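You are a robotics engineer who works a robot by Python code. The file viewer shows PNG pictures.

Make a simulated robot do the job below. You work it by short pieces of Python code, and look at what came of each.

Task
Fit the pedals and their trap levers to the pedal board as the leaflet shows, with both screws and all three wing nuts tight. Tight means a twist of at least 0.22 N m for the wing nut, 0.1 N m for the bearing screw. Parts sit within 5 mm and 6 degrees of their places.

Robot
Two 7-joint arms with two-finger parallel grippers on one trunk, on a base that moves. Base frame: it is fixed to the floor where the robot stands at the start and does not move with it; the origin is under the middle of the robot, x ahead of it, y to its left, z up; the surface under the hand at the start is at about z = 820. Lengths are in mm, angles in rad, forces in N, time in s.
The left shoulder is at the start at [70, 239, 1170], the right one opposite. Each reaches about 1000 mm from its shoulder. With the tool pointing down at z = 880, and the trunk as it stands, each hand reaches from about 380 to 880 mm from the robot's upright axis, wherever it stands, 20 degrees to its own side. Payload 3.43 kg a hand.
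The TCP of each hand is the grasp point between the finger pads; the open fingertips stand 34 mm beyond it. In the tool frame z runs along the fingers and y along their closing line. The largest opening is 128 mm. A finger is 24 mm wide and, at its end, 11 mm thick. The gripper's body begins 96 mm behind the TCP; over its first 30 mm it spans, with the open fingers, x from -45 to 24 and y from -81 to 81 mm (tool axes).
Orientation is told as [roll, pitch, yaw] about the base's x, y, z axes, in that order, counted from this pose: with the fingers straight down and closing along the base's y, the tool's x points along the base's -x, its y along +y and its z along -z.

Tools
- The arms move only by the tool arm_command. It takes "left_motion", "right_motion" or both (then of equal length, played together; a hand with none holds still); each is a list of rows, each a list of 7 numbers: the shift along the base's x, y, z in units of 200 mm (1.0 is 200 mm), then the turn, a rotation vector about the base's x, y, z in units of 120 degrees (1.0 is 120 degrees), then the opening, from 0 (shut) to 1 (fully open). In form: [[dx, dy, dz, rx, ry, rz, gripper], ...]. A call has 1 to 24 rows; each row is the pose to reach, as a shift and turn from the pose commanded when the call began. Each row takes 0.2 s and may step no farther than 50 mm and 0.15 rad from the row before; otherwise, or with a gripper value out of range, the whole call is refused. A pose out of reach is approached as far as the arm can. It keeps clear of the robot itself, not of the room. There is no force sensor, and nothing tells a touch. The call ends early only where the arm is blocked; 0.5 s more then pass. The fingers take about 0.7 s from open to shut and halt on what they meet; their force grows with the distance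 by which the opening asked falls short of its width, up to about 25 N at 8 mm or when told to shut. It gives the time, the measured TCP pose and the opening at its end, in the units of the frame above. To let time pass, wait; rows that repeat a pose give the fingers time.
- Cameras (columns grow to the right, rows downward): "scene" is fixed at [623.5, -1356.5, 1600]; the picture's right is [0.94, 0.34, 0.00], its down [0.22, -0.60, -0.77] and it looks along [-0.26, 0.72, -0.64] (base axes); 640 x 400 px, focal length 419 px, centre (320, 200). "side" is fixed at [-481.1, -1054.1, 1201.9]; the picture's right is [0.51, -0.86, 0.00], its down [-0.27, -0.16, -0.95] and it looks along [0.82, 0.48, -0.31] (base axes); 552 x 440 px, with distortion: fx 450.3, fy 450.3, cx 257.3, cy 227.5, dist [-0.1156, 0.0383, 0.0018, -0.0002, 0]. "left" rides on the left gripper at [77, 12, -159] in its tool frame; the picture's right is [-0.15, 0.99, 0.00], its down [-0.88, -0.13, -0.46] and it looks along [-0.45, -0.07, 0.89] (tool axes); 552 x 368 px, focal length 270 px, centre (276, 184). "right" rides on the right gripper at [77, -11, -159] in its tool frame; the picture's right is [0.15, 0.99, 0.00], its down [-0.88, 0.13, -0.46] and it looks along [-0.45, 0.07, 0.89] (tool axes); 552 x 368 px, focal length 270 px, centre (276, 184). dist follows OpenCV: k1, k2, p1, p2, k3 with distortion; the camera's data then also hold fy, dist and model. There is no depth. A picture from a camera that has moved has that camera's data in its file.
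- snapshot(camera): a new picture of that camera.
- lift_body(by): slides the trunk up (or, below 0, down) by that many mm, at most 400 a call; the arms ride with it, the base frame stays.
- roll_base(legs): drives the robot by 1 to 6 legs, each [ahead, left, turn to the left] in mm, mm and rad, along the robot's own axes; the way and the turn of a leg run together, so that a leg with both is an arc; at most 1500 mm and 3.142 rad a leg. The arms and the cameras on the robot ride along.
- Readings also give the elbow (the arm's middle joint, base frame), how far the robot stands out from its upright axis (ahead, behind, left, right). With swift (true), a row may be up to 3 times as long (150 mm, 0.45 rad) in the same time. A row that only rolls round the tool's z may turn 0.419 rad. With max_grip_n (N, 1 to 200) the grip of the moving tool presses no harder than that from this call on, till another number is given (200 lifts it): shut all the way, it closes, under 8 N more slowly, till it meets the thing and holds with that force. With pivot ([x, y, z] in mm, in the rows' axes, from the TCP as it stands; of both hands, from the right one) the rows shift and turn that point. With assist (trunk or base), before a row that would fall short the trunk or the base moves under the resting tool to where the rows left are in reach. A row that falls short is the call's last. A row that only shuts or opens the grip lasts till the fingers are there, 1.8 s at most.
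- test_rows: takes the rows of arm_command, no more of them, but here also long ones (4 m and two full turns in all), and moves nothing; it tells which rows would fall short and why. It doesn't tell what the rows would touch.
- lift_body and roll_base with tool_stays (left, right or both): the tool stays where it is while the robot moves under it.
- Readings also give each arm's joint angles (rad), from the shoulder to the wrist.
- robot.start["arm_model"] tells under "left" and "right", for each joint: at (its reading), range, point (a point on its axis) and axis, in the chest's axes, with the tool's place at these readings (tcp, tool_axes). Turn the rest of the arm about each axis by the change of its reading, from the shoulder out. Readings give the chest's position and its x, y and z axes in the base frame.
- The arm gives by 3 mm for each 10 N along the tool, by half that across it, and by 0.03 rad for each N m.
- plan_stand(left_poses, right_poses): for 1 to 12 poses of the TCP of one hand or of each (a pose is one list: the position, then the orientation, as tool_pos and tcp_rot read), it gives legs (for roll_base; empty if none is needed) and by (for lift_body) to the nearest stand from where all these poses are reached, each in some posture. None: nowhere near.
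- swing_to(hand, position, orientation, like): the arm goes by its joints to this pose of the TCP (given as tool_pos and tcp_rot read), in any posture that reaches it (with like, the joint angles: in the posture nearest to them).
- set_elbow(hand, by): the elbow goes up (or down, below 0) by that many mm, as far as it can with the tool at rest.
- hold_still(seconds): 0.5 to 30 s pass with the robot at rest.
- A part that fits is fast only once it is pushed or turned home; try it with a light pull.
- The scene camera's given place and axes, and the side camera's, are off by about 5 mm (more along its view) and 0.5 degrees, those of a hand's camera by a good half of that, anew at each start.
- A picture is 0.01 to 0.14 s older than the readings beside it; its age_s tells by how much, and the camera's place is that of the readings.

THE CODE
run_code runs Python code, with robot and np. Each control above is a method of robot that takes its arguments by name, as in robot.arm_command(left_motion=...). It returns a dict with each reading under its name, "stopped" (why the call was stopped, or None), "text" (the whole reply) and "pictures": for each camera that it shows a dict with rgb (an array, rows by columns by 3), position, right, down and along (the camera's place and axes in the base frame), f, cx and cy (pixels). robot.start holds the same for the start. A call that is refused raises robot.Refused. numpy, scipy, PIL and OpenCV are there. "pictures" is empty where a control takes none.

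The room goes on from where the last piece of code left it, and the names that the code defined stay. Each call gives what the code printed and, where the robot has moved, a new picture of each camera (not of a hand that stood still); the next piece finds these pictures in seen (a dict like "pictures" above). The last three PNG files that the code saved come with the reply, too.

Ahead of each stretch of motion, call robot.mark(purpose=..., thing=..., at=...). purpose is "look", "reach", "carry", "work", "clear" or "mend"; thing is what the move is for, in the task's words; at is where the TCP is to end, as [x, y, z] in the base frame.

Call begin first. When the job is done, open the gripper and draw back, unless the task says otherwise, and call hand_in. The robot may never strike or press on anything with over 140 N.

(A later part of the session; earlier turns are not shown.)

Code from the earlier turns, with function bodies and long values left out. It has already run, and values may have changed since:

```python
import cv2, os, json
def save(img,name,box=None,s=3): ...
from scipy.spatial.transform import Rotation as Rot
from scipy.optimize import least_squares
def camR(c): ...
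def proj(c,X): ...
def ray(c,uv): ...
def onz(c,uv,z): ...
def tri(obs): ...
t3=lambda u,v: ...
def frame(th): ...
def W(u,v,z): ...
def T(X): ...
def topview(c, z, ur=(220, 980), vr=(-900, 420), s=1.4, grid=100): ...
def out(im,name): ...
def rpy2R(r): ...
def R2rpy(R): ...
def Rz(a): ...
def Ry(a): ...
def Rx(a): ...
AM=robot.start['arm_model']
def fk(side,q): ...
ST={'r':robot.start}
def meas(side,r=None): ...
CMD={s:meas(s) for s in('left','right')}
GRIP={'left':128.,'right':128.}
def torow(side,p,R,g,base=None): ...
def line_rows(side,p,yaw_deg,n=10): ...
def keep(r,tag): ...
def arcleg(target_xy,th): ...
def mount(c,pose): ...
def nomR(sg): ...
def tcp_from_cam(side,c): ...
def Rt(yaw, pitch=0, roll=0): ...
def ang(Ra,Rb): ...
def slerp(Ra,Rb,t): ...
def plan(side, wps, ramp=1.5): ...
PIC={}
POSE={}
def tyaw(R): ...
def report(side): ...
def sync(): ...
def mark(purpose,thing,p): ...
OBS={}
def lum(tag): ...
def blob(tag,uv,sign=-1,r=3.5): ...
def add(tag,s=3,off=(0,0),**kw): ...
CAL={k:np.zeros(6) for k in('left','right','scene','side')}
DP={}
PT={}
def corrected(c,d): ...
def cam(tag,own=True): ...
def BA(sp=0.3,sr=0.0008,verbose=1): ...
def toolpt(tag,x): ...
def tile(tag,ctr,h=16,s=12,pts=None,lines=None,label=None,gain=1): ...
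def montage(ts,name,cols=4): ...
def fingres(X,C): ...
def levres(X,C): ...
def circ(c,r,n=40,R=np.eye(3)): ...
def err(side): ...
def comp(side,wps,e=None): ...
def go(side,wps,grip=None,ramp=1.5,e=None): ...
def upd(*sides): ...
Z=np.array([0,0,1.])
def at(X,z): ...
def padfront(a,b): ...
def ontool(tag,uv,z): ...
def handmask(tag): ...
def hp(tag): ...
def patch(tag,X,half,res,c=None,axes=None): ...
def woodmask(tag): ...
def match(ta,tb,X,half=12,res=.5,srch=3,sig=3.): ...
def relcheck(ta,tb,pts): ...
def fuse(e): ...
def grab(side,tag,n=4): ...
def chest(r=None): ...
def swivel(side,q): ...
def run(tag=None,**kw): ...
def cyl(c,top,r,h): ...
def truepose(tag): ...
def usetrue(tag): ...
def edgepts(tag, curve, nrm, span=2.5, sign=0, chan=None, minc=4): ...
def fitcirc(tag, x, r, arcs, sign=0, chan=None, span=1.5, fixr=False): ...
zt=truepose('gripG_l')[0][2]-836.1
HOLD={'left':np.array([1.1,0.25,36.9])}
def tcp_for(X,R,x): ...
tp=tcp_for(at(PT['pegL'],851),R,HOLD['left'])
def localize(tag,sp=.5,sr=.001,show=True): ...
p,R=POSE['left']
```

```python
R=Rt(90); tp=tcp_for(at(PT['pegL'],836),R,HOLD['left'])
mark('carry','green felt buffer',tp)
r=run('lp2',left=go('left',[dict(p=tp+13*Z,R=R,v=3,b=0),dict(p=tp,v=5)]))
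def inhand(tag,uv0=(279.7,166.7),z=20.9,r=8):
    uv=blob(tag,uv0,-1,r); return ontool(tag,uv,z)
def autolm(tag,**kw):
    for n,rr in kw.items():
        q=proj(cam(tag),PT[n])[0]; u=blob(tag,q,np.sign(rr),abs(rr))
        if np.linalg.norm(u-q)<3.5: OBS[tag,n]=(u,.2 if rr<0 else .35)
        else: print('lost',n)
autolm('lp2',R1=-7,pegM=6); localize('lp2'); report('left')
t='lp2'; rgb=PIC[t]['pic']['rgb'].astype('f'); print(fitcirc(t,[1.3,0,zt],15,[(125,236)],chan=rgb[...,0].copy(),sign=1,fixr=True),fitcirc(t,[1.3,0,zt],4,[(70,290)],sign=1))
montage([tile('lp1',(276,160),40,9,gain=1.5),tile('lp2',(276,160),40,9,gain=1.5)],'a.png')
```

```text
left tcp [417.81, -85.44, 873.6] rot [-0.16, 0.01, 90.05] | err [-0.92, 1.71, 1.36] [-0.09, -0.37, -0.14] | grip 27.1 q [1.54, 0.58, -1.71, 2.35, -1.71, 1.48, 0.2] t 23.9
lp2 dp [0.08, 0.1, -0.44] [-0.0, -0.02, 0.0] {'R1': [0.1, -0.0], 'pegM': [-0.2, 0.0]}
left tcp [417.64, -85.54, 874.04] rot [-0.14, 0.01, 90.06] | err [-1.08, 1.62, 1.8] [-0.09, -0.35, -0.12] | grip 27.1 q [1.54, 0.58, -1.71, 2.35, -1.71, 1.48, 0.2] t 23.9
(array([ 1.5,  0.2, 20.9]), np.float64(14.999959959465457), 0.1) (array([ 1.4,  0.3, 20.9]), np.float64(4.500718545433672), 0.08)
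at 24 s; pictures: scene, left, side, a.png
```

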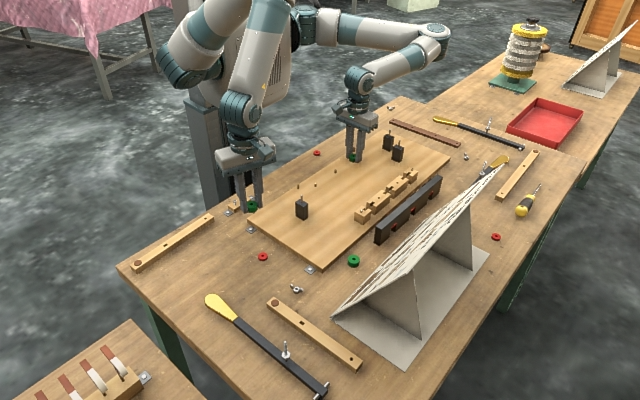

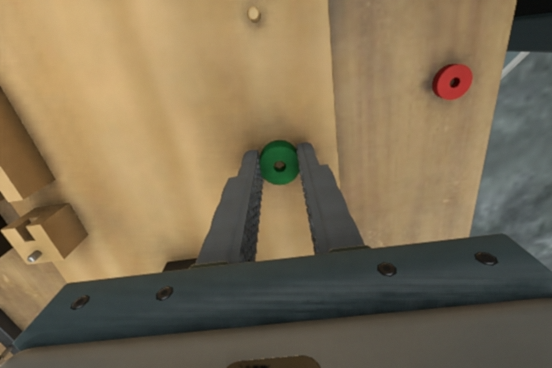

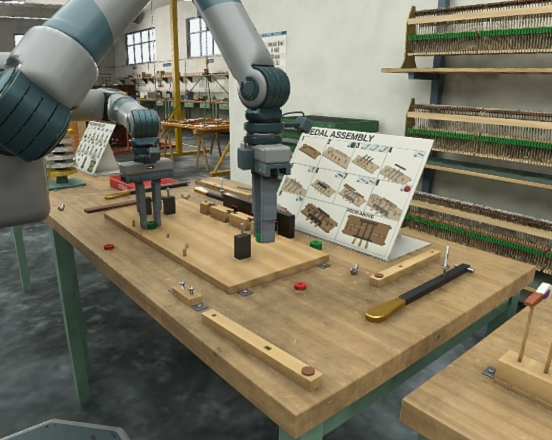

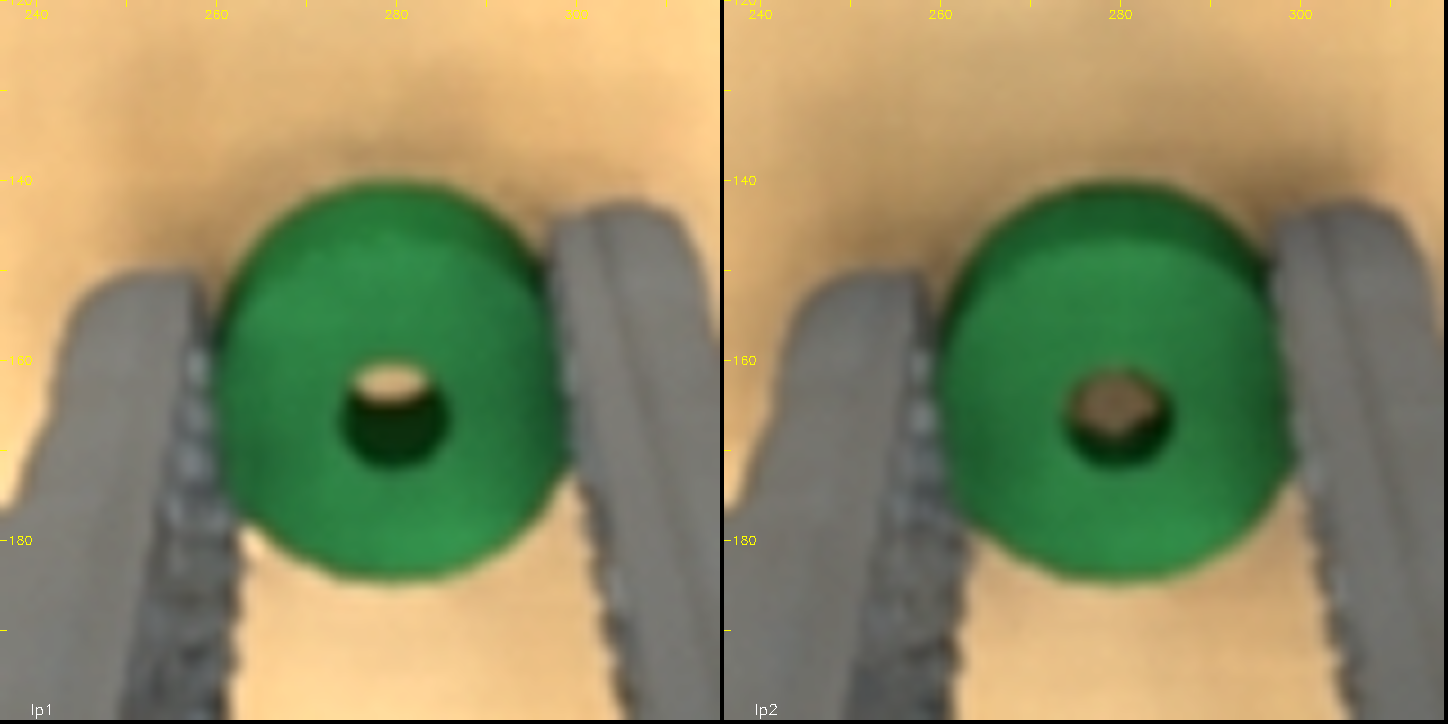

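```python
LIM=np.array(AM['left']['range'])
def ik(side,p,R,sw,q0,dz=0):
    cp,cR=chest(); cp=cp+dz*Z; pc=cR.T@(p-cp); Rc=cR.T@R
    def f(q):
        a,b,pts=fk(side,q); s=swivel(side,q)[0]
        return np.r_[(a-pc)/100,Rot.from_matrix(b@Rc.T).as_rotvec(),((s-sw+180)%360-180)/100]
    r=least_squares(f,np.clip(q0,LIM[:,0]+.01,LIM[:,1]-.01),bounds=(LIM[:,0],LIM[:,1])); return r.x,np.abs(r.fun).max()
def jpath(side,qa,qb,dz=0,n=11):
    cp,cR=chest(); cp=cp+dz*Z
    for t in np.linspace(0,1,n):
        q=np.array(qa)*(1-t)+np.array(qb)*t; p,R,pts=fk(side,q)
        print('  ',round(t,1),'tcp',T(cp+cR@p).round(),'z-axis',np.round(T(cR@R[:,2]),2).tolist(),'elbow',T(cp+cR@pts[3]).round(),'wrist',T(cp+cR@pts[5]).round())
qa=ST['r']['right_joint angles']
for q0 in([1.7,.5,-1.7,2.3,-1.5,1.5,1.2],[1.7,.5,-1.7,2.3,1.5,-1.5,-1.5]):
    qb,e=ik('right',W(425,-290,1000),Rt(180),85,q0); print(np.round(qb,2).tolist(),e); jpath('right',qa,qb)
print(AM['right']['axis'],AM['left']['axis'])
```

```text
[1.77, 0.53, -1.58, 2.28, -1.38, 1.53, 1.73] 7.36622496333439e-11
   0.0 tcp [ 437. -536.  963.] z-axis [0.0, -0.01, -1.0] elbow [ 365. -335. 1463.] wrist [ 436. -534. 1199.]
   0.1 tcp [ 346. -672. 1013.] z-axis [-0.15, -0.13, -0.98] elbow [ 383. -379. 1456.] wrist [ 382. -642. 1244.]
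   0.2 tcp [ 214. -749. 1088.] z-axis [-0.36, -0.17, -0.92] elbow [ 396. -418. 1447.] wrist [ 300. -709. 1304.]
   0.3 tcp [  77. -747. 1183.] z-axis [-0.58, -0.1, -0.81] elbow [ 405. -453. 1436.] wrist [ 213. -724. 1374.]
   0.4 tcp [ -24. -669. 1284.] z-axis [-0.72, 0.08, -0.69] elbow [ 413. -482. 1423.] wrist [ 146. -687. 1447.]
   0.5 tcp [ -58. -534. 1366.] z-axis [-0.74, 0.31, -0.6] elbow [ 422. -506. 1405.] wrist [ 116. -609. 1507.]
   0.6 tcp [ -14. -381. 1404.] z-axis [-0.62, 0.53, -0.58] elbow [ 431. -528. 1384.] wrist [ 132. -507. 1541.]
   0.7 tcp [  94. -254. 1379.] z-axis [-0.41, 0.64, -0.65] elbow [ 440. -549. 1356.] wrist [ 191. -404. 1533.]
   0.8 tcp [ 231. -187. 1289.] z-axis [-0.19, 0.58, -0.79] elbow [ 448. -572. 1323.] wrist [ 275. -324. 1476.]
   0.9 tcp [ 353. -201. 1152.] z-axis [-0.04, 0.35, -0.94] elbow [ 451. -598. 1285.] wrist [ 362. -283. 1373.]
   1.0 tcp [ 425. -290. 1000.] z-axis [0.0, -0.0, -1.0] elbow [ 448. -627. 1245.] wrist [ 425. -290. 1236.]
[1.77, 0.53, -1.58, 2.28, 1.76, -1.53, -1.41] 3.938396275771083e-12
   0.0 tcp [ 437. -536.  963.] z-axis [0.0, -0.01, -1.0] elbow [ 365. -335. 1463.] wrist [ 436. -534. 1199.]
   0.1 tcp [ 380. -743. 1031.] z-axis [-0.01, -0.43, -0.9] elbow [ 383. -379. 1456.] wrist [ 382. -642. 1244.]
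   0.2 tcp [ 237. -882. 1156.] z-axis [-0.27, -0.73, -0.63] elbow [ 396. -418. 1447.] wrist [ 300. -709. 1304.]
   0.3 tcp [  65. -900. 1322.] z-axis [-0.63, -0.74, -0.22] elbow [ 405. -453. 1436.] wrist [ 213. -724. 1374.]
   0.4 tcp [ -64. -787. 1490.] z-axis [-0.89, -0.42, 0.18] elbow [ 413. -482. 1423.] wrist [ 146. -687. 1447.]
   0.5 tcp [ -94. -580. 1612.] z-axis [-0.89, 0.12, 0.44] elbow [ 422. -506. 1405.] wrist [ 116. -609. 1507.]
   0.6 tcp [ -14. -351. 1641.] z-axis [-0.62, 0.66, 0.43] elbow [ 431. -528. 1384.] wrist [ 132. -507. 1541.]
   0.7 tcp [ 141. -175. 1560.] z-axis [-0.21, 0.97, 0.12] elbow [ 440. -549. 1356.] wrist [ 191. -404. 1533.]
   0.8 tcp [ 303. -106. 1389.] z-axis [0.12, 0.92, -0.37] elbow [ 448. -572. 1323.] wrist [ 275. -324. 1476.]
   0.9 tcp [ 409. -155. 1180.] z-axis [0.2, 0.54, -0.82] elbow [ 451. -598. 1285.] wrist [ 362. -283. 1373.]
   1.0 tcp [ 425. -290. 1000.] z-axis [0.0, -0.0, -1.0] elbow [ 448. -627. 1245.] wrist [ 425. -290. 1236.]
[[0.0, -1.0, 0.0014], [0.4968, -0.0012, -0.8679], [0.7859, -0.4236, 0.4505], [0.2058, -0.5077, -0.8366], [-0.9555, -0.289, -0.0597], [0.2893, -0.9572, 0.0034], [0.0058, -0.0018, -1.0]] [[0.0, -1.0, 0.0014], [-0.3204, 0.0013, 0.9473], [-0.9148, -0.2602, -0.309], [0.3568, -0.1613, -0.9202], [-0.0553, 0.9796, -0.1932], [0.9983, 0.0576, 0.0063], [-0.0064, 0.0019, 1.0]]
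at 24 s; pictures: none, as the robot has not moved
```

```python
p,R=POSE['left']
hv=W(745,200,1000)
a=go('left',[dict(p=p-1.5*Z)],grip=44)
CMDs=CMD['left']; 
def then(side,path,wps,**kw):
    c,g=CMD[side],GRIP[side]; CMD[side]=path[-1][:2]; GRIP[side]=path[-1][2]
    try: return path+go(side,wps,**kw)
    finally: CMD[side],GRIP[side]=c,g
a=then('left',a,[dict(p=p+125*Z,b=70),dict(p=hv,R=Rt(90),g=44)])
mark('clear','green felt buffer',hv)
r=run('hL1',left=a)
save(PIC['hL1']['pic']['rgb'],'a.png',(0,0,552,290),3)
```

```text
left tcp [744.8, 199.87, 998.89] rot [0.01, 0.01, 90.03] | err [-1.28, 1.49, 0.68] [-0.1, -0.34, -0.1] | grip 44.2 q [1.68, 0.71, -1.57, 1.09, -1.53, 1.67, -1.18] t 28.3
at 28 s; pictures: scene, left, side, a.png
```

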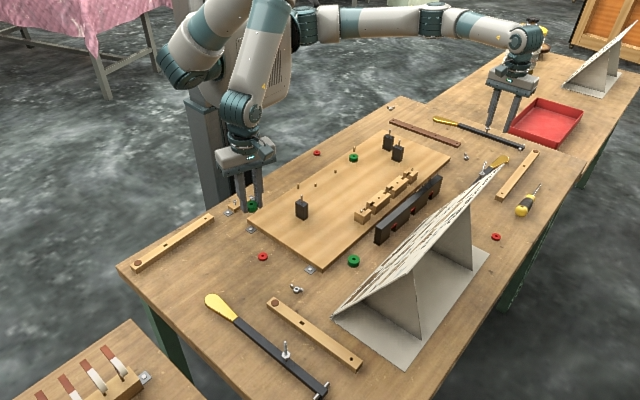

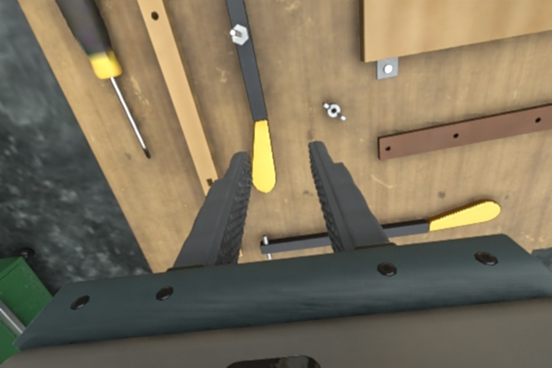

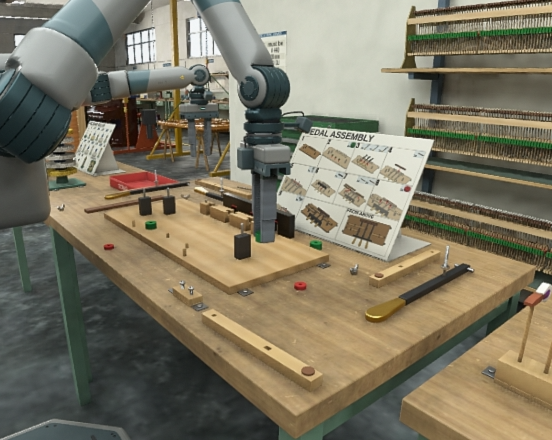

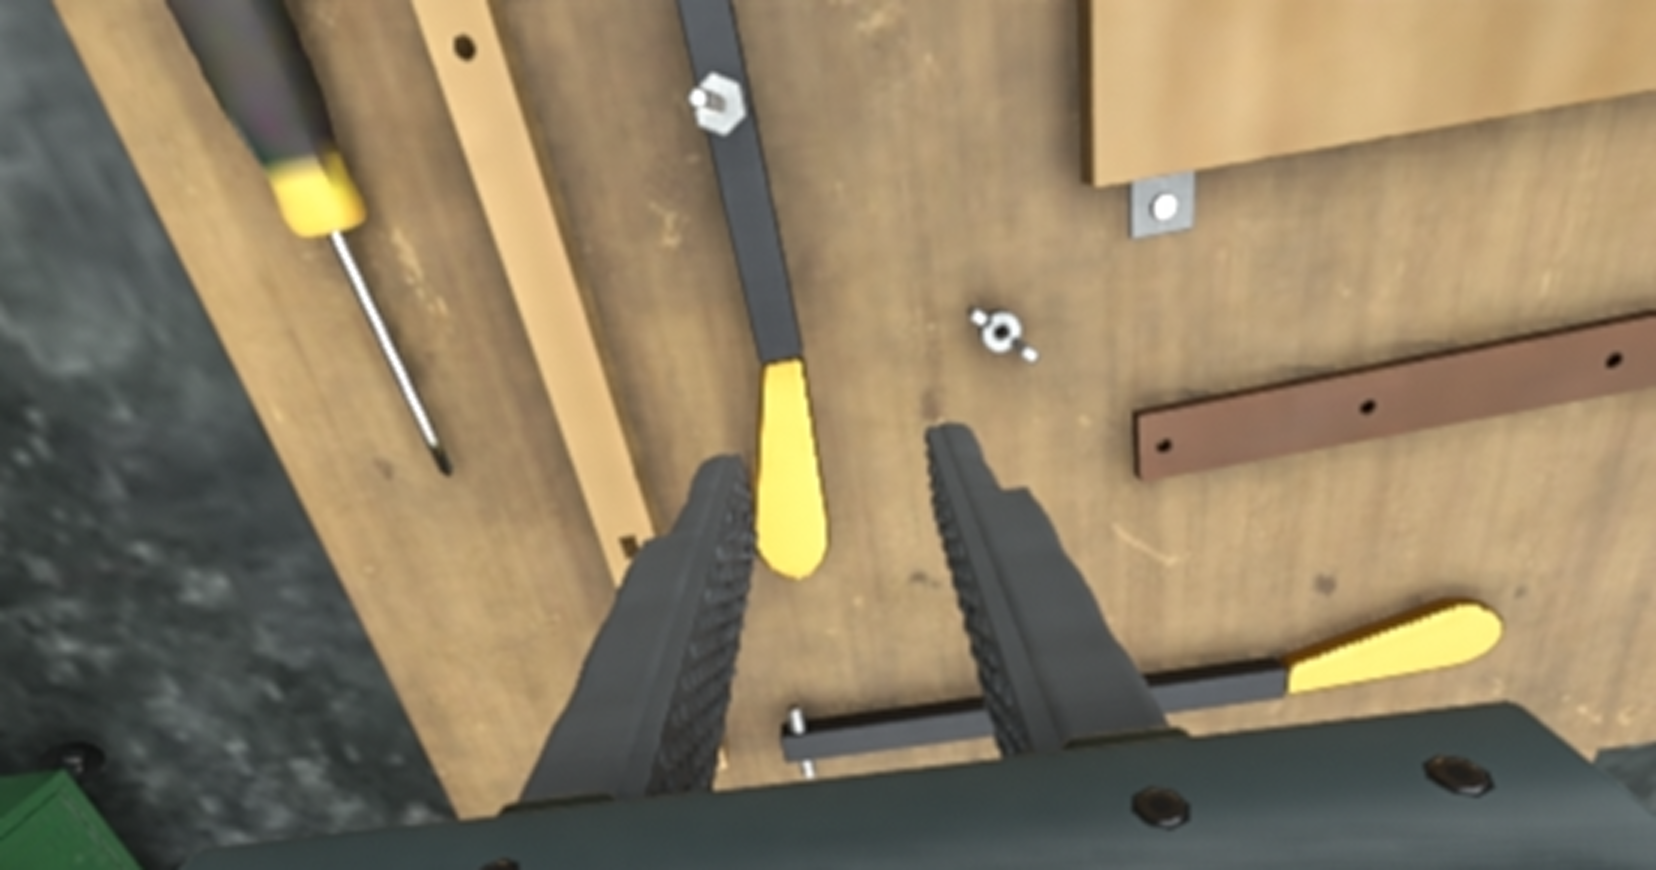

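```python
def fkv(side,Q):
    m=AM[side]; n=len(Q); R=np.tile(np.eye(3),(n,1,1)); t=np.zeros((n,3)); pts=[]
    for i in range(7):
        a=np.array(m['axis'][i]);a=a/np.linalg.norm(a); p=np.array(m['point'][i]); pts.append(R@p+t)
        Ri=Rot.from_rotvec(np.outer(Q[:,i]-m['at'][i],a)).as_matrix()
        t=np.einsum('nij,nj->ni',R,p-Ri@p)+t; R=R@Ri
    return R@np.array(m['tcp'])+t,R@np.array(m['tool_axes']).T,pts
from scipy.optimize import minimize
cp,cR=chest(); cpT=T(cp)
qa=np.array(ST['r']['right_joint angles'])
def legcost(q0,q1,info=False):
    t=np.linspace(0,1,21)[:,None]; p,R,pts=fkv('right',q0*(1-t)+q1*t); p=p+cpT; el=pts[3]+cpT; wr=pts[5]+cpT
    d=p[-1]-p[0]; s=np.clip((p-p[0])@d/(d@d+1e-9),0,1); dev=np.linalg.norm(p-p[0]-s[:,None]*d,axis=1).max()
    sink=min(p[0,2],p[-1,2])-p[:,2].min(); Ln=np.linalg.norm(np.diff(p,axis=0),axis=1).sum()
    h=lambda x:np.maximum(x,0)
    pen=h(dev-160)+2*h(sink-25)+h(1030-el[:,2]).max()+h(1030-wr[:,2]).max()+h(955-p[:,2]).max()
    for X in(p,wr): pen+=np.minimum(h(X[:,0]-660),h(1200-X[:,2])).max()+h(300-np.linalg.norm(X-cpT-[0,0,0],axis=1)).max()
    if info: return dict(dev=round(dev),sink=round(sink),L=round(Ln),elmin=round(el[:,2].min()),pen=round(pen))
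    return Ln+60*np.abs(q1-q0).max()+10*pen
best=[]
rng=np.random.default_rng(0)
for br,q0 in enumerate(([1.7,.5,-1.7,2.3,-1.5,1.5,1.2],[1.7,.5,-1.7,2.3,1.5,-1.5,-1.5])):
    qb,e=ik('right',W(425,-290,1000),Rt(180),80,q0)
    for k in range(12):
        x0=rng.uniform(LIM[:,0]+.2,LIM[:,1]-.2); x0[0]=rng.uniform(1.2,2.2); x0[1]=rng.uniform(0,.7); x0[3]=rng.uniform(.3,1.5); x0[6]=(qa[6]+qb[6])/2
        r=minimize(lambda x:legcost(qa,x)+legcost(x,qb),x0,bounds=[(a+.12,b-.12) for a,b in LIM],method='Powell',options=dict(maxfev=1500))
        best.append((r.fun,br,r.x,qb))
best.sort(key=lambda b:b[0])
for f,br,x,qb in best[:6]: print(round(f),br,np.round(x,2).tolist(),legcost(qa,x,1),legcost(x,qb,1))
f,br,x,qb=best[0]; jpath('right',qa,x,n=6); jpath('right',x,qb,n=6)
```

```text
1581 0 [1.58, 0.99, 0.47, 2.39, 0.43, 1.89, 0.35] {'dev': 164, 'sink': 8, 'L': 634, 'elmin': 1197, 'pen': 4} {'dev': 160, 'sink': 0, 'L': 659, 'elmin': 1197, 'pen': 0}
1582 0 [1.57, 0.99, 0.48, 2.39, 0.43, 1.89, 0.76] {'dev': 163, 'sink': 8, 'L': 633, 'elmin': 1194, 'pen': 3} {'dev': 160, 'sink': 0, 'L': 659, 'elmin': 1194, 'pen': 0}
1582 0 [1.59, 0.98, 0.47, 2.39, 0.4, 1.89, -0.14] {'dev': 164, 'sink': 6, 'L': 633, 'elmin': 1200, 'pen': 4} {'dev': 160, 'sink': 0, 'L': 653, 'elmin': 1200, 'pen': 0}
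1628 0 [1.52, 0.85, 0.54, 2.39, 0.23, 1.89, 0.36] {'dev': 173, 'sink': 8, 'L': 629, 'elmin': 1181, 'pen': 13} {'dev': 160, 'sink': 0, 'L': 619, 'elmin': 1181, 'pen': 0}
1704 0 [1.82, 0.85, 0.41, 2.39, 0.12, 1.89, 0.45] {'dev': 179, 'sink': 0, 'L': 648, 'elmin': 1263, 'pen': 19} {'dev': 160, 'sink': 0, 'L': 616, 'elmin': 1263, 'pen': 0}
1896 0 [1.35, 0.54, 0.48, 2.39, 0.2, 1.89, 0.22] {'dev': 180, 'sink': 8, 'L': 619, 'elmin': 1117, 'pen': 20} {'dev': 160, 'sink': 0, 'L': 582, 'elmin': 1117, 'pen': 24}
   0.0 tcp [ 436. -535.  962.] z-axis [0.0, -0.01, -1.0] elbow [ 364. -333. 1461.] wrist [ 435. -533. 1198.]
   0.2 tcp [ 310. -641.  956.] z-axis [-0.17, 0.18, -0.97] elbow [ 413. -451. 1423.] wrist [ 350. -682. 1185.]
   0.4 tcp [ 161. -684.  986.] z-axis [-0.25, 0.37, -0.9] elbow [ 429. -564. 1363.] wrist [ 219. -770. 1198.]
   0.6 tcp [  49. -668. 1058.] z-axis [-0.21, 0.49, -0.84] elbow [ 410. -662. 1297.] wrist [  98. -785. 1257.]
   0.8 tcp [   9. -628. 1141.] z-axis [-0.13, 0.48, -0.87] elbow [ 362. -743. 1238.] wrist [  41. -741. 1345.]
   1.0 tcp [  33. -601. 1199.] z-axis [-0.16, 0.32, -0.93] elbow [ 291. -803. 1196.] wrist [  71. -676. 1420.]
   0.0 tcp [  33. -601. 1199.] z-axis [-0.16, 0.32, -0.93] elbow [ 291. -803. 1196.] wrist [  71. -676. 1420.]
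   0.2 tcp [ 104. -517. 1256.] z-axis [-0.29, 0.38, -0.88] elbow [ 332. -773. 1215.] wrist [ 172. -607. 1463.]
   0.4 tcp [ 190. -421. 1262.] z-axis [-0.32, 0.4, -0.86] elbow [ 369. -737. 1232.] wrist [ 266. -515. 1464.]
   0.6 tcp [ 277. -334. 1210.] z-axis [-0.27, 0.35, -0.9] elbow [ 399. -700. 1246.] wrist [ 342. -417. 1422.]
   0.8 tcp [ 356. -285. 1114.] z-axis [-0.16, 0.21, -0.96] elbow [ 423. -662. 1259.] wrist [ 394. -335. 1341.]
   1.0 tcp [ 425. -290. 1000.] z-axis [-0.0, -0.0, -1.0] elbow [ 441. -626. 1271.] wrist [ 425. -290. 1236.]
at 28 s; pictures: none, as the robot has not moved
```

```python
def segd(X,A,B):
    d=B-A; s=np.clip(((X-A)*d).sum(1)/(d*d).sum(1),0,1); return np.linalg.norm(X-A-s[:,None]*d,axis=1)
_lc=legcost
def legcost2(q0,q1,info=False):
    t=np.linspace(0,1,21)[:,None]; p,R,pts=fkv('right',q0*(1-t)+q1*t); z=R[:,:,2]; h=lambda x:np.maximum(x,0); pen=0
    for k,m in((34,150),(-120,185)):
        X=p+k*z; pen+=h(m-segd(X,pts[0],pts[1])).max()+h(m-segd(X,pts[1],pts[3])).max()
        pen+=h(130-np.linalg.norm(h(np.abs(X-[20,0,-30])-[170,170,170]),axis=1)).max()
    if info: return dict(_lc(q0,q1,1),self=round(pen))
    return _lc(q0,q1)+10*pen
best=[]
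for br,q0 in enumerate(([1.7,.5,-1.7,2.3,-1.5,1.5,1.2],[1.7,.5,-1.7,2.3,1.5,-1.5,-1.5])):
    qb,e=ik('right',W(425,-290,1000),Rt(180),80,q0)
    for k in range(8):
        x1=qa*.66+qb*.34+rng.normal(0,.3,7); x2=qa*.34+qb*.66+rng.normal(0,.3,7); x1[3]=x2[3]=rng.uniform(.6,2)
        bd=[(a+.12,b-.12) for a,b in LIM]*2; x0=np.clip(np.r_[x1,x2],[b[0] for b in bd],[b[1] for b in bd])
        r=minimize(lambda x:legcost2(qa,x[:7])+legcost2(x[:7],x[7:])+legcost2(x[7:],qb),x0,bounds=bd,method='SLSQP',options=dict(maxiter=60,eps=1e-3))
        best.append((r.fun,br,r.x,qb))
best.sort(key=lambda b:b[0])
for f,br,x,qb in best[:6]: print(round(f),br,np.round(x,2).tolist(),legcost2(qa,x[:7],1),legcost2(x[:7],x[7:],1),legcost2(x[7:],qb,1))
f,br,x,qb=best[0]; jpath('right',qa,x[:7],n=4); jpath('right',x[:7],x[7:],n=4); jpath('right',x[7:],qb,n=4)
```

```text
1318 0 [1.35, -0.25, 1.06, 2.07, 0.09, 1.84, 0.28, 0.97, 0.97, -0.5, 1.9, -0.18, 1.86, 0.81] {'dev': 147, 'sink': 9, 'L': 465, 'elmin': 1088, 'pen': 0, 'self': 0} {'dev': 108, 'sink': 0, 'L': 290, 'elmin': 1030, 'pen': 0, 'self': 0} {'dev': 43, 'sink': 0, 'L': 309, 'elmin': 1046, 'pen': 0, 'self': 0}
1702 0 [1.31, 0.04, 0.92, 1.71, 0.51, 1.53, 0.09, 1.13, 0.45, -0.15, 1.72, -0.41, 1.89, 0.84] {'dev': 147, 'sink': 9, 'L': 544, 'elmin': 1074, 'pen': 0, 'self': 0} {'dev': 125, 'sink': 0, 'L': 497, 'elmin': 1030, 'pen': 0, 'self': 0} {'dev': 113, 'sink': 0, 'L': 407, 'elmin': 1030, 'pen': 0, 'self': 0}
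1756 0 [1.49, -0.23, 1.01, 2.02, 0.07, 1.79, 0.14, 1.09, 0.59, -0.07, 1.67, -0.35, 1.31, 1.21] {'dev': 149, 'sink': 2, 'L': 498, 'elmin': 1150, 'pen': 0, 'self': 0} {'dev': 121, 'sink': 0, 'L': 417, 'elmin': 1030, 'pen': 0, 'self': 0} {'dev': 157, 'sink': 0, 'L': 586, 'elmin': 1030, 'pen': 0, 'self': 0}
1807 0 [1.53, -0.16, 1.39, 1.91, 0.22, 1.17, 0.27, 1.07, 0.65, 0.03, 1.9, -0.19, 1.49, 0.04] {'dev': 107, 'sink': 11, 'L': 463, 'elmin': 1156, 'pen': 2, 'self': 0} {'dev': 157, 'sink': 0, 'L': 524, 'elmin': 1030, 'pen': 0, 'self': 0} {'dev': 133, 'sink': 0, 'L': 538, 'elmin': 1030, 'pen': 0, 'self': 0}
1847 0 [1.31, -0.16, 0.99, 1.83, 0.41, 1.49, 0.26, 1.14, 0.42, -0.27, 1.69, -0.26, 1.3, 0.55] {'dev': 141, 'sink': 9, 'L': 487, 'elmin': 1071, 'pen': 0, 'self': 0} {'dev': 147, 'sink': 0, 'L': 560, 'elmin': 1030, 'pen': 0, 'self': 0} {'dev': 153, 'sink': 0, 'L': 546, 'elmin': 1030, 'pen': 0, 'self': 0}
1852 1 [1.91, -0.28, 2.0, 2.33, 2.34, -0.95, -1.37, 0.9, 0.95, 1.2, 2.35, 2.54, -1.88, -2.5] {'dev': 159, 'sink': 5, 'L': 560, 'elmin': 1292, 'pen': 0, 'self': 0} {'dev': 121, 'sink': 0, 'L': 353, 'elmin': 1030, 'pen': 0, 'self': 0} {'dev': 154, 'sink': 0, 'L': 598, 'elmin': 1036, 'pen': 0, 'self': 0}
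   0.0 tcp [ 436. -535.  962.] z-axis [0.0, -0.01, -1.0] elbow [ 364. -333. 1461.] wrist [ 435. -533. 1198.]
   0.3 tcp [ 309. -633.  975.] z-axis [-0.47, 0.03, -0.88] elbow [ 447. -348. 1351.] wrist [ 419. -640. 1184.]
   0.7 tcp [ 220. -652. 1087.] z-axis [-0.83, 0.15, -0.54] elbow [ 489. -356. 1222.] wrist [ 415. -686. 1216.]
   1.0 tcp [ 247. -566. 1196.] z-axis [-0.9, 0.37, -0.22] elbow [ 486. -357. 1086.] wrist [ 460. -653. 1248.]
   0.0 tcp [ 247. -566. 1196.] z-axis [-0.9, 0.37, -0.22] elbow [ 486. -357. 1086.] wrist [ 460. -653. 1248.]
   0.3 tcp [ 239. -556. 1281.] z-axis [-0.84, 0.45, -0.3] elbow [ 475. -519. 1047.] wrist [ 438. -663. 1351.]
   0.7 tcp [ 285. -501. 1291.] z-axis [-0.82, 0.5, -0.27] elbow [ 407. -666. 1029.] wrist [ 479. -619. 1356.]
   1.0 tcp [ 344. -488. 1194.] z-axis [-0.79, 0.59, -0.18] elbow [ 297. -781. 1045.] wrist [ 530. -627. 1235.]
   0.0 tcp [ 344. -488. 1194.] z-axis [-0.79, 0.59, -0.18] elbow [ 297. -781. 1045.] wrist [ 530. -627. 1235.]
   0.3 tcp [ 363. -370. 1122.] z-axis [-0.69, 0.46, -0.55] elbow [ 371. -734. 1092.] wrist [ 527. -479. 1252.]
   0.7 tcp [ 383. -303. 1049.] z-axis [-0.42, 0.24, -0.88] elbow [ 423. -681. 1172.] wrist [ 483. -359. 1256.]
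   1.0 tcp [ 425. -290. 1000.] z-axis [-0.0, -0.0, -1.0] elbow [ 441. -626. 1271.] wrist [ 425. -290. 1236.]
at 28 s; pictures: none, as the robot has not moved
```

```python
x3=best[0][2].copy(); qb=best[0][3]
bd=[(a+.1,b-.1) for a,b in LIM]; bd[1]=(-0.12,2)
lo=np.array([b[0] for b in bd]); hi=np.array([b[1] for b in bd])
res=[]
for k in range(8):
    x0=np.clip(x3+rng.normal(0,.1,14)*(k>0),np.r_[lo,lo],np.r_[hi,hi])
    r=minimize(lambda x:legcost2(qa,x[:7])+legcost2(x[:7],x[7:])+legcost2(x[7:],qb),x0,bounds=bd*2,method='SLSQP',options=dict(maxiter=80,eps=1e-3)); res.append((r.fun,r.x))
res.sort(key=lambda b:b[0]); f,x3=res[0]; x=x3
print(round(f),np.round(x,2).tolist(),legcost2(qa,x[:7],1),legcost2(x[:7],x[7:],1),legcost2(x[7:],qb,1))
jpath('right',qa,x[:7],n=4); jpath('right',x[:7],x[7:],n=4); jpath('right',x[7:],qb,n=4)
res=[]
for k in range(12):
    t=rng.uniform(); x0=np.clip(x3[:7]*t+x3[7:]*(1-t)+rng.normal(0,.15,7),lo,hi)
    r=minimize(lambda x:legcost2(qa,x)+legcost2(x,qb),x0,bounds=bd,method='SLSQP',options=dict(maxiter=80,eps=1e-3)); res.append((r.fun,r.x))
res.sort(key=lambda b:b[0]); f,x2=res[0]; x=x2
print(round(f),np.round(x,2).tolist(),legcost2(qa,x,1),legcost2(x,qb,1))
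jpath('right',qa,x,n=5); jpath('right',x,qb,n=5)
```

```text
1329 [1.35, -0.12, 0.97, 2.03, 0.12, 1.91, 0.34, 0.97, 0.92, -0.47, 1.87, -0.14, 1.91, 0.69] {'dev': 154, 'sink': 8, 'L': 488, 'elmin': 1089, 'pen': 0, 'self': 0} {'dev': 93, 'sink': 0, 'L': 261, 'elmin': 1030, 'pen': 0, 'self': 0} {'dev': 50, 'sink': 0, 'L': 325, 'elmin': 1038, 'pen': 0, 'self': 0}
   0.0 tcp [ 436. -535.  962.] z-axis [0.0, -0.01, -1.0] elbow [ 364. -333. 1461.] wrist [ 435. -533. 1198.]
   0.3 tcp [ 306. -644.  977.] z-axis [-0.45, 0.06, -0.89] elbow [ 450. -367. 1354.] wrist [ 412. -659. 1188.]
   0.7 tcp [ 212. -668. 1096.] z-axis [-0.79, 0.21, -0.58] elbow [ 494. -394. 1225.] wrist [ 398. -718. 1233.]
   1.0 tcp [ 247. -582. 1206.] z-axis [-0.84, 0.44, -0.32] elbow [ 493. -412. 1087.] wrist [ 446. -686. 1280.]
   0.0 tcp [ 247. -582. 1206.] z-axis [-0.84, 0.44, -0.32] elbow [ 493. -412. 1087.] wrist [ 446. -686. 1280.]
   0.3 tcp [ 246. -566. 1280.] z-axis [-0.82, 0.45, -0.35] elbow [ 469. -548. 1050.] wrist [ 439. -673. 1363.]
   0.7 tcp [ 291. -515. 1287.] z-axis [-0.83, 0.47, -0.29] elbow [ 405. -670. 1030.] wrist [ 488. -627. 1355.]
   1.0 tcp [ 346. -496. 1202.] z-axis [-0.82, 0.55, -0.15] elbow [ 310. -769. 1037.] wrist [ 541. -625. 1238.]
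   0.0 tcp [ 346. -496. 1202.] z-axis [-0.82, 0.55, -0.15] elbow [ 310. -769. 1037.] wrist [ 541. -625. 1238.]
   0.3 tcp [ 363. -369. 1132.] z-axis [-0.72, 0.44, -0.53] elbow [ 380. -724. 1090.] wrist [ 533. -473. 1258.]
   0.7 tcp [ 382. -300. 1054.] z-axis [-0.43, 0.23, -0.87] elbow [ 427. -675. 1172.] wrist [ 484. -354. 1260.]
   1.0 tcp [ 425. -290. 1000.] z-axis [-0.0, -0.0, -1.0] elbow [ 441. -626. 1271.] wrist [ 425. -290. 1236.]
2835 [2.31, 0.67, 0.79, 2.33, -0.88, 1.91, -0.6] {'dev': 193, 'sink': 0, 'L': 790, 'elmin': 1400, 'pen': 33, 'self': 0} {'dev': 222, 'sink': 0, 'L': 825, 'elmin': 1273, 'pen': 62, 'self': 0}
   0.0 tcp [ 436. -535.  962.] z-axis [0.0, -0.01, -1.0] elbow [ 364. -333. 1461.] wrist [ 435. -533. 1198.]
   0.2 tcp [ 275. -633. 1014.] z-axis [-0.3, 0.22, -0.93] elbow [ 373. -444. 1469.] wrist [ 346. -684. 1233.]
   0.5 tcp [  87. -633. 1112.] z-axis [-0.5, 0.6, -0.63] elbow [ 362. -549. 1459.] wrist [ 205. -773. 1260.]
   0.8 tcp [ -12. -563. 1268.] z-axis [-0.31, 0.94, -0.12] elbow [ 333. -642. 1435.] wrist [  60. -786. 1296.]
   1.0 tcp [  26. -527. 1429.] z-axis [0.29, 0.9, 0.33] elbow [ 292. -719. 1400.] wrist [ -42. -739. 1350.]
   0.0 tcp [  26. -527. 1429.] z-axis [0.29, 0.9, 0.33] elbow [ 292. -719. 1400.] wrist [ -42. -739. 1350.]
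   0.2 tcp [ 133. -405. 1470.] z-axis [0.49, 0.86, -0.1] elbow [ 328. -694. 1392.] wrist [  17. -609. 1495.]
   0.5 tcp [ 279. -296. 1404.] z-axis [0.49, 0.68, -0.55] elbow [ 370. -666. 1369.] wrist [ 163. -456. 1534.]
   0.8 tcp [ 396. -246. 1229.] z-axis [0.3, 0.37, -0.88] elbow [ 410. -642. 1327.] wrist [ 325. -334. 1436.]
   1.0 tcp [ 425. -290. 1000.] z-axis [-0.0, -0.0, -1.0] elbow [ 441. -626. 1271.] wrist [ 425. -290. 1236.]
at 28 s; pictures: none, as the robot has not moved
```

```python
def swing(side,p,R,q,tag=None):
    r=robot.swing_to(hand=side,position=[float(x) for x in p],orientation=[float(x) for x in R2rpy(R)],like=[float(x) for x in q]); ST['r']=r
    print(r['time'],r['stopped'],r[side+'_joint angles'],T(r[side+'_tool_pos']),T(r[side+'_elbow']),r[side+'_grip_width'])
    CMD[side]=(np.array(p),R); return r
tpB=at(PT['pegR'],945)
mark('carry','green felt buffer',tpB)
for q in(x3[:7],x3[7:]):
    p,R,_=fk('right',q); r=swing('right',cp+cR@p,cR@R,q)
    if r['stopped']: break
else:
    qb,e=ik('right',tpB,Rt(180),80,qb); r=swing('right',tpB,Rt(180),qb)
print(r['text']); grab('right','hpR'); report('right')
save(PIC['hpR']['pic']['rgb'],'a.png',(0,0,552,290),3)
```

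```text
Traceback (most recent call last):
  File "code33", line 9, in <module>
    p,R,_=fk('right',q); r=swing('right',cp+cR@p,cR@R,q)
                           ~~~~~^^^^^^^^^^^^^^^^^^^^^^^^
  File "code33", line 3, in swing
    r=robot.swing_to(hand=side,position=[float(x) for x in p],orientation=[float(x) for x in R2rpy(R)],like=[float(x) for x in q]); ST['r']=r
Refused: it found no way there; nothing moved
at 28 s; pictures: scene, side
```

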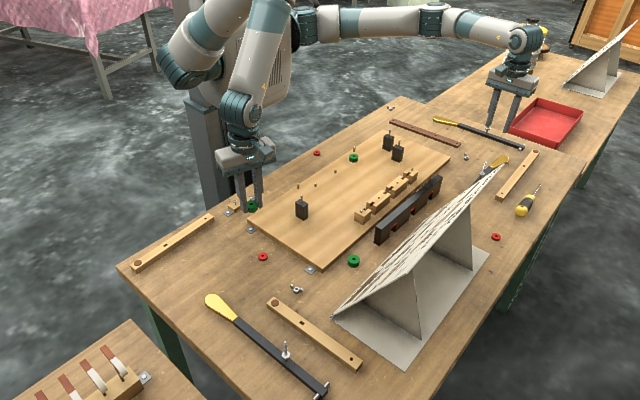

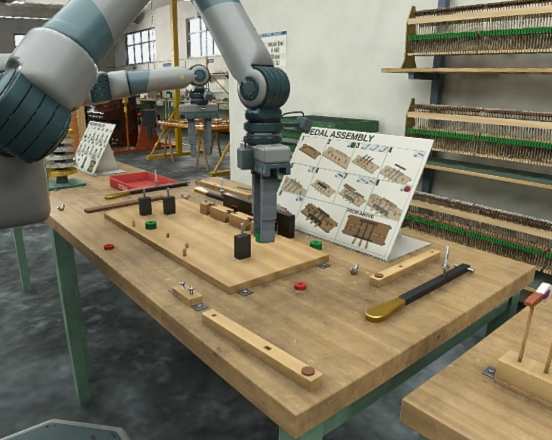

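```python
GRIP['right']=0
q=qa*.62+x3[:7]*.38; p,R,_=fk('right',q); p=cp+cR@p+45*Z; R=cR@R; print(T(p),tyaw(R))
mark('carry','green felt buffer',tpB)
r=run('sw0',right=go('right',[dict(p=p,R=R)]))
print(r['text'])
```

```text
[ 288.1 -654.2 1033.7] [ 24.7 -19.  116.5]
right tcp [287.38, -655.34, 1033.71] rot [24.51, -19.18, 116.6] | err [-1.34, -0.44, 1.19] [0.25, -0.08, 0.0] | grip 27.4 q [2.23, -0.19, 2.03, 2.2, 0.54, 1.08, -0.37] t 30.6
time: 30.6
left_tool_pos: [765.3, -93.7, 999.1]
left_tcp_rot: [0.0, 0.0, 1.187]
left_grip_width: 44.2
left_joint angles: [1.681, 0.712, -1.569, 1.094, -1.532, 1.67, -1.183]
left_elbow: [497.3, 118.1, 1201.2]
right_tool_pos: [19.6, -714.7, 1035.0]
right_tcp_rot: [0.428, -0.334, 1.651]
right_grip_width: 27.4
right_joint angles: [2.231, -0.192, 2.033, 2.203, 0.536, 1.075, -0.372]
right_elbow: [240.3, -512.0, 1415.9]
right joints allow a turn about the tool's z of: [4.189, -3.491]
trunk travel left (down, up): [-646.0, 294.0]
robot x, y, heading: [-75.0, -183.4, -0.388]
stands out: [807.0, 299.0, 563.0, 552.0]
chest position: [-68.1, -186.2, 1163.5]
chest axes: [[0.9262, -0.3771, -0.0044], [0.3771, 0.9262, -0.0007], [0.0043, -0.001, 1.0]]
at 31 s; pictures: scene, right, side
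```

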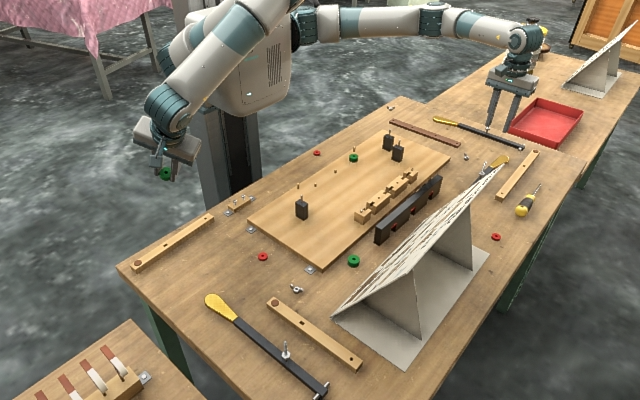

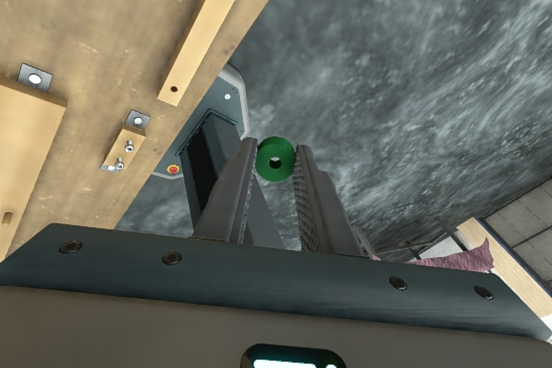

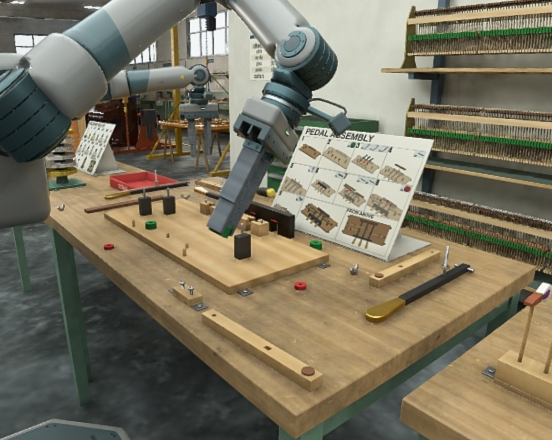

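```python
cp,cR=chest(); cpT=T(cp); qa=np.array(ST['r']['right_joint angles'])
qb,e=ik('right',tpB+15*Z,Rt(180),80,qb)
bd=[(a+.2,b-.2) for a,b in LIM]; bd[1]=(0.0,2); bd[5]=(-1.75,1.75)
lo=np.array([b[0] for b in bd]); hi=np.array([b[1] for b in bd]); res=[]
for k in range(12):
    t=rng.uniform(); x0=np.clip(x3[:7]*t+x3[7:]*(1-t)+rng.normal(0,.15,7),lo,hi)
    r=minimize(lambda x:legcost2(qa,x)+legcost2(x,qb),x0,bounds=bd,method='SLSQP',options=dict(maxiter=80,eps=1e-3)); res.append((r.fun,r.x))
res.sort(key=lambda b:b[0]); f,x2=res[0]; x=x2
print(round(f),np.round(x,2).tolist(),legcost2(qa,x,1),legcost2(x,qb,1)); jpath('right',qa,x,n=5); jpath('right',x,qb,n=5)
res=[]
for k in range(6):
    x0=np.clip(x3+rng.normal(0,.1,14)*(k>0),np.r_[lo,lo],np.r_[hi,hi])
    r=minimize(lambda x:legcost2(qa,x[:7])+legcost2(x[:7],x[7:])+legcost2(x[7:],qb),x0,bounds=bd*2,method='SLSQP',options=dict(maxiter=80,eps=1e-3)); res.append((r.fun,r.x))
res.sort(key=lambda b:b[0]); f,x3=res[0]; x=x3
print(round(f),np.round(x,2).tolist(),legcost2(qa,x[:7],1),legcost2(x[:7],x[7:],1),legcost2(x[7:],qb,1))
jpath('right',qa,x[:7],n=4); jpath('right',x[:7],x[7:],n=4); jpath('right',x[7:],qb,n=4)
```

```text
1768 [0.78, 1.03, 1.1, 2.19, -0.36, 1.75, 0.66] {'dev': 188, 'sink': 8, 'L': 557, 'elmin': 1031, 'pen': 28, 'self': 0} {'dev': 160, 'sink': 0, 'L': 673, 'elmin': 1037, 'pen': 0, 'self': 0}
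   0.0 tcp [ 284. -653. 1035.] z-axis [-0.5, 0.08, -0.86] elbow [ 418. -383. 1414.] wrist [ 402. -672. 1238.]
   0.2 tcp [ 120. -677. 1048.] z-axis [-0.77, 0.43, -0.47] elbow [ 478. -517. 1280.] wrist [ 302. -780. 1159.]
   0.5 tcp [  24. -655. 1148.] z-axis [-0.63, 0.77, -0.05] elbow [ 448. -642. 1139.] wrist [ 174. -838. 1160.]
   0.8 tcp [  46. -612. 1259.] z-axis [-0.18, 0.98, 0.07] elbow [ 346. -745. 1047.] wrist [  88. -844. 1242.]
   1.0 tcp [ 149. -584. 1296.] z-axis [0.22, 0.95, -0.24] elbow [ 218. -820. 1037.] wrist [  96. -807. 1352.]
   0.0 tcp [ 149. -584. 1296.] z-axis [0.22, 0.95, -0.24] elbow [ 218. -820. 1037.] wrist [  96. -807. 1352.]
   0.2 tcp [ 288. -491. 1300.] z-axis [0.05, 0.93, -0.37] elbow [ 307. -780. 1057.] wrist [ 277. -711. 1387.]
   0.5 tcp [ 371. -351. 1239.] z-axis [-0.09, 0.78, -0.61] elbow [ 384. -725. 1103.] wrist [ 392. -537. 1384.]
   0.8 tcp [ 399. -252. 1110.] z-axis [-0.11, 0.46, -0.88] elbow [ 435. -665. 1168.] wrist [ 426. -362. 1317.]
   1.0 tcp [ 421. -277.  960.] z-axis [0.0, 0.0, -1.0] elbow [ 457. -610. 1243.] wrist [ 421. -277. 1196.]
1159 [1.4, 0.01, 0.95, 2.16, 0.21, 1.75, 0.41, 0.78, 1.2, -0.28, 1.99, -0.09, 1.75, 0.86] {'dev': 72, 'sink': 0, 'L': 267, 'elmin': 1114, 'pen': 0, 'self': 0} {'dev': 95, 'sink': 0, 'L': 274, 'elmin': 1030, 'pen': 0, 'self': 0} {'dev': 33, 'sink': 0, 'L': 393, 'elmin': 1063, 'pen': 0, 'self': 0}
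   0.0 tcp [ 284. -653. 1035.] z-axis [-0.5, 0.08, -0.86] elbow [ 418. -383. 1414.] wrist [ 402. -672. 1238.]
   0.3 tcp [ 195. -674. 1085.] z-axis [-0.7, 0.22, -0.68] elbow [ 471. -416. 1322.] wrist [ 360. -726. 1246.]
   0.7 tcp [ 159. -654. 1157.] z-axis [-0.77, 0.36, -0.52] elbow [ 498. -445. 1219.] wrist [ 341. -739. 1279.]
   1.0 tcp [ 181. -603. 1206.] z-axis [-0.78, 0.45, -0.44] elbow [ 497. -469. 1112.] wrist [ 364. -709. 1310.]
   0.0 tcp [ 181. -603. 1206.] z-axis [-0.78, 0.45, -0.44] elbow [ 497. -469. 1112.] wrist [ 364. -709. 1310.]
   0.3 tcp [ 174. -587. 1281.] z-axis [-0.78, 0.52, -0.35] elbow [ 441. -623. 1049.] wrist [ 357. -710. 1365.]
   0.7 tcp [ 232. -540. 1299.] z-axis [-0.75, 0.62, -0.23] elbow [ 334. -749. 1030.] wrist [ 409. -686. 1354.]
   1.0 tcp [ 304. -526. 1222.] z-axis [-0.65, 0.74, -0.14] elbow [ 207. -833. 1071.] wrist [ 458. -701. 1256.]
   0.0 tcp [ 304. -526. 1222.] z-axis [-0.65, 0.74, -0.14] elbow [ 207. -833. 1071.] wrist [ 458. -701. 1256.]
   0.3 tcp [ 351. -399. 1117.] z-axis [-0.64, 0.61, -0.47] elbow [ 317. -776. 1070.] wrist [ 502. -542. 1229.]
   0.7 tcp [ 376. -305. 1025.] z-axis [-0.44, 0.32, -0.84] elbow [ 411. -699. 1134.] wrist [ 480. -380. 1223.]
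   1.0 tcp [ 421. -277.  960.] z-axis [0.0, 0.0, -1.0] elbow [ 457. -610. 1243.] wrist [ 421. -277. 1196.]
at 31 s; pictures: none, as the robot has not moved
```

```python
mark('carry','green felt buffer',tpB)
done=0
try:
    for q in(x3[:7],x3[7:]):
        p,R,_=fk('right',q); r=swing('right',cp+cR@p,cR@R,q); done+=1
        assert not r['stopped'] and np.abs(np.array(r['right_joint angles'])-q).max()<.5
    r=swing('right',tpB+10*Z,Rt(180),qb); done+=1
except robot.Refused as e: print('refused',done,e)
print(ST['r']['text']); grab('right','hpR'); report('right')
save(PIC['hpR']['pic']['rgb'],'a.png',(0,0,552,290),3)
```

```text
33.2 None [1.857, -0.183, 1.389, 2.176, 0.099, 1.641, 1.009] [ 181.4 -603.3 1206.4] [ 479.6 -392.5 1290.1] 27.4
Traceback (most recent call last):
  File "code36", line 7, in <module>
    assert not r['stopped'] and np.abs(np.array(r['right_joint angles'])-q).max()<.5
           ^^^^^^^^^^^^^^^^^^^^^^^^^^^^^^^^^^^^^^^^^^^^^^^^^^^^^^^^^^^^^^^^^^^^^^^^^
AssertionError
at 33 s; pictures: scene, right, side
```

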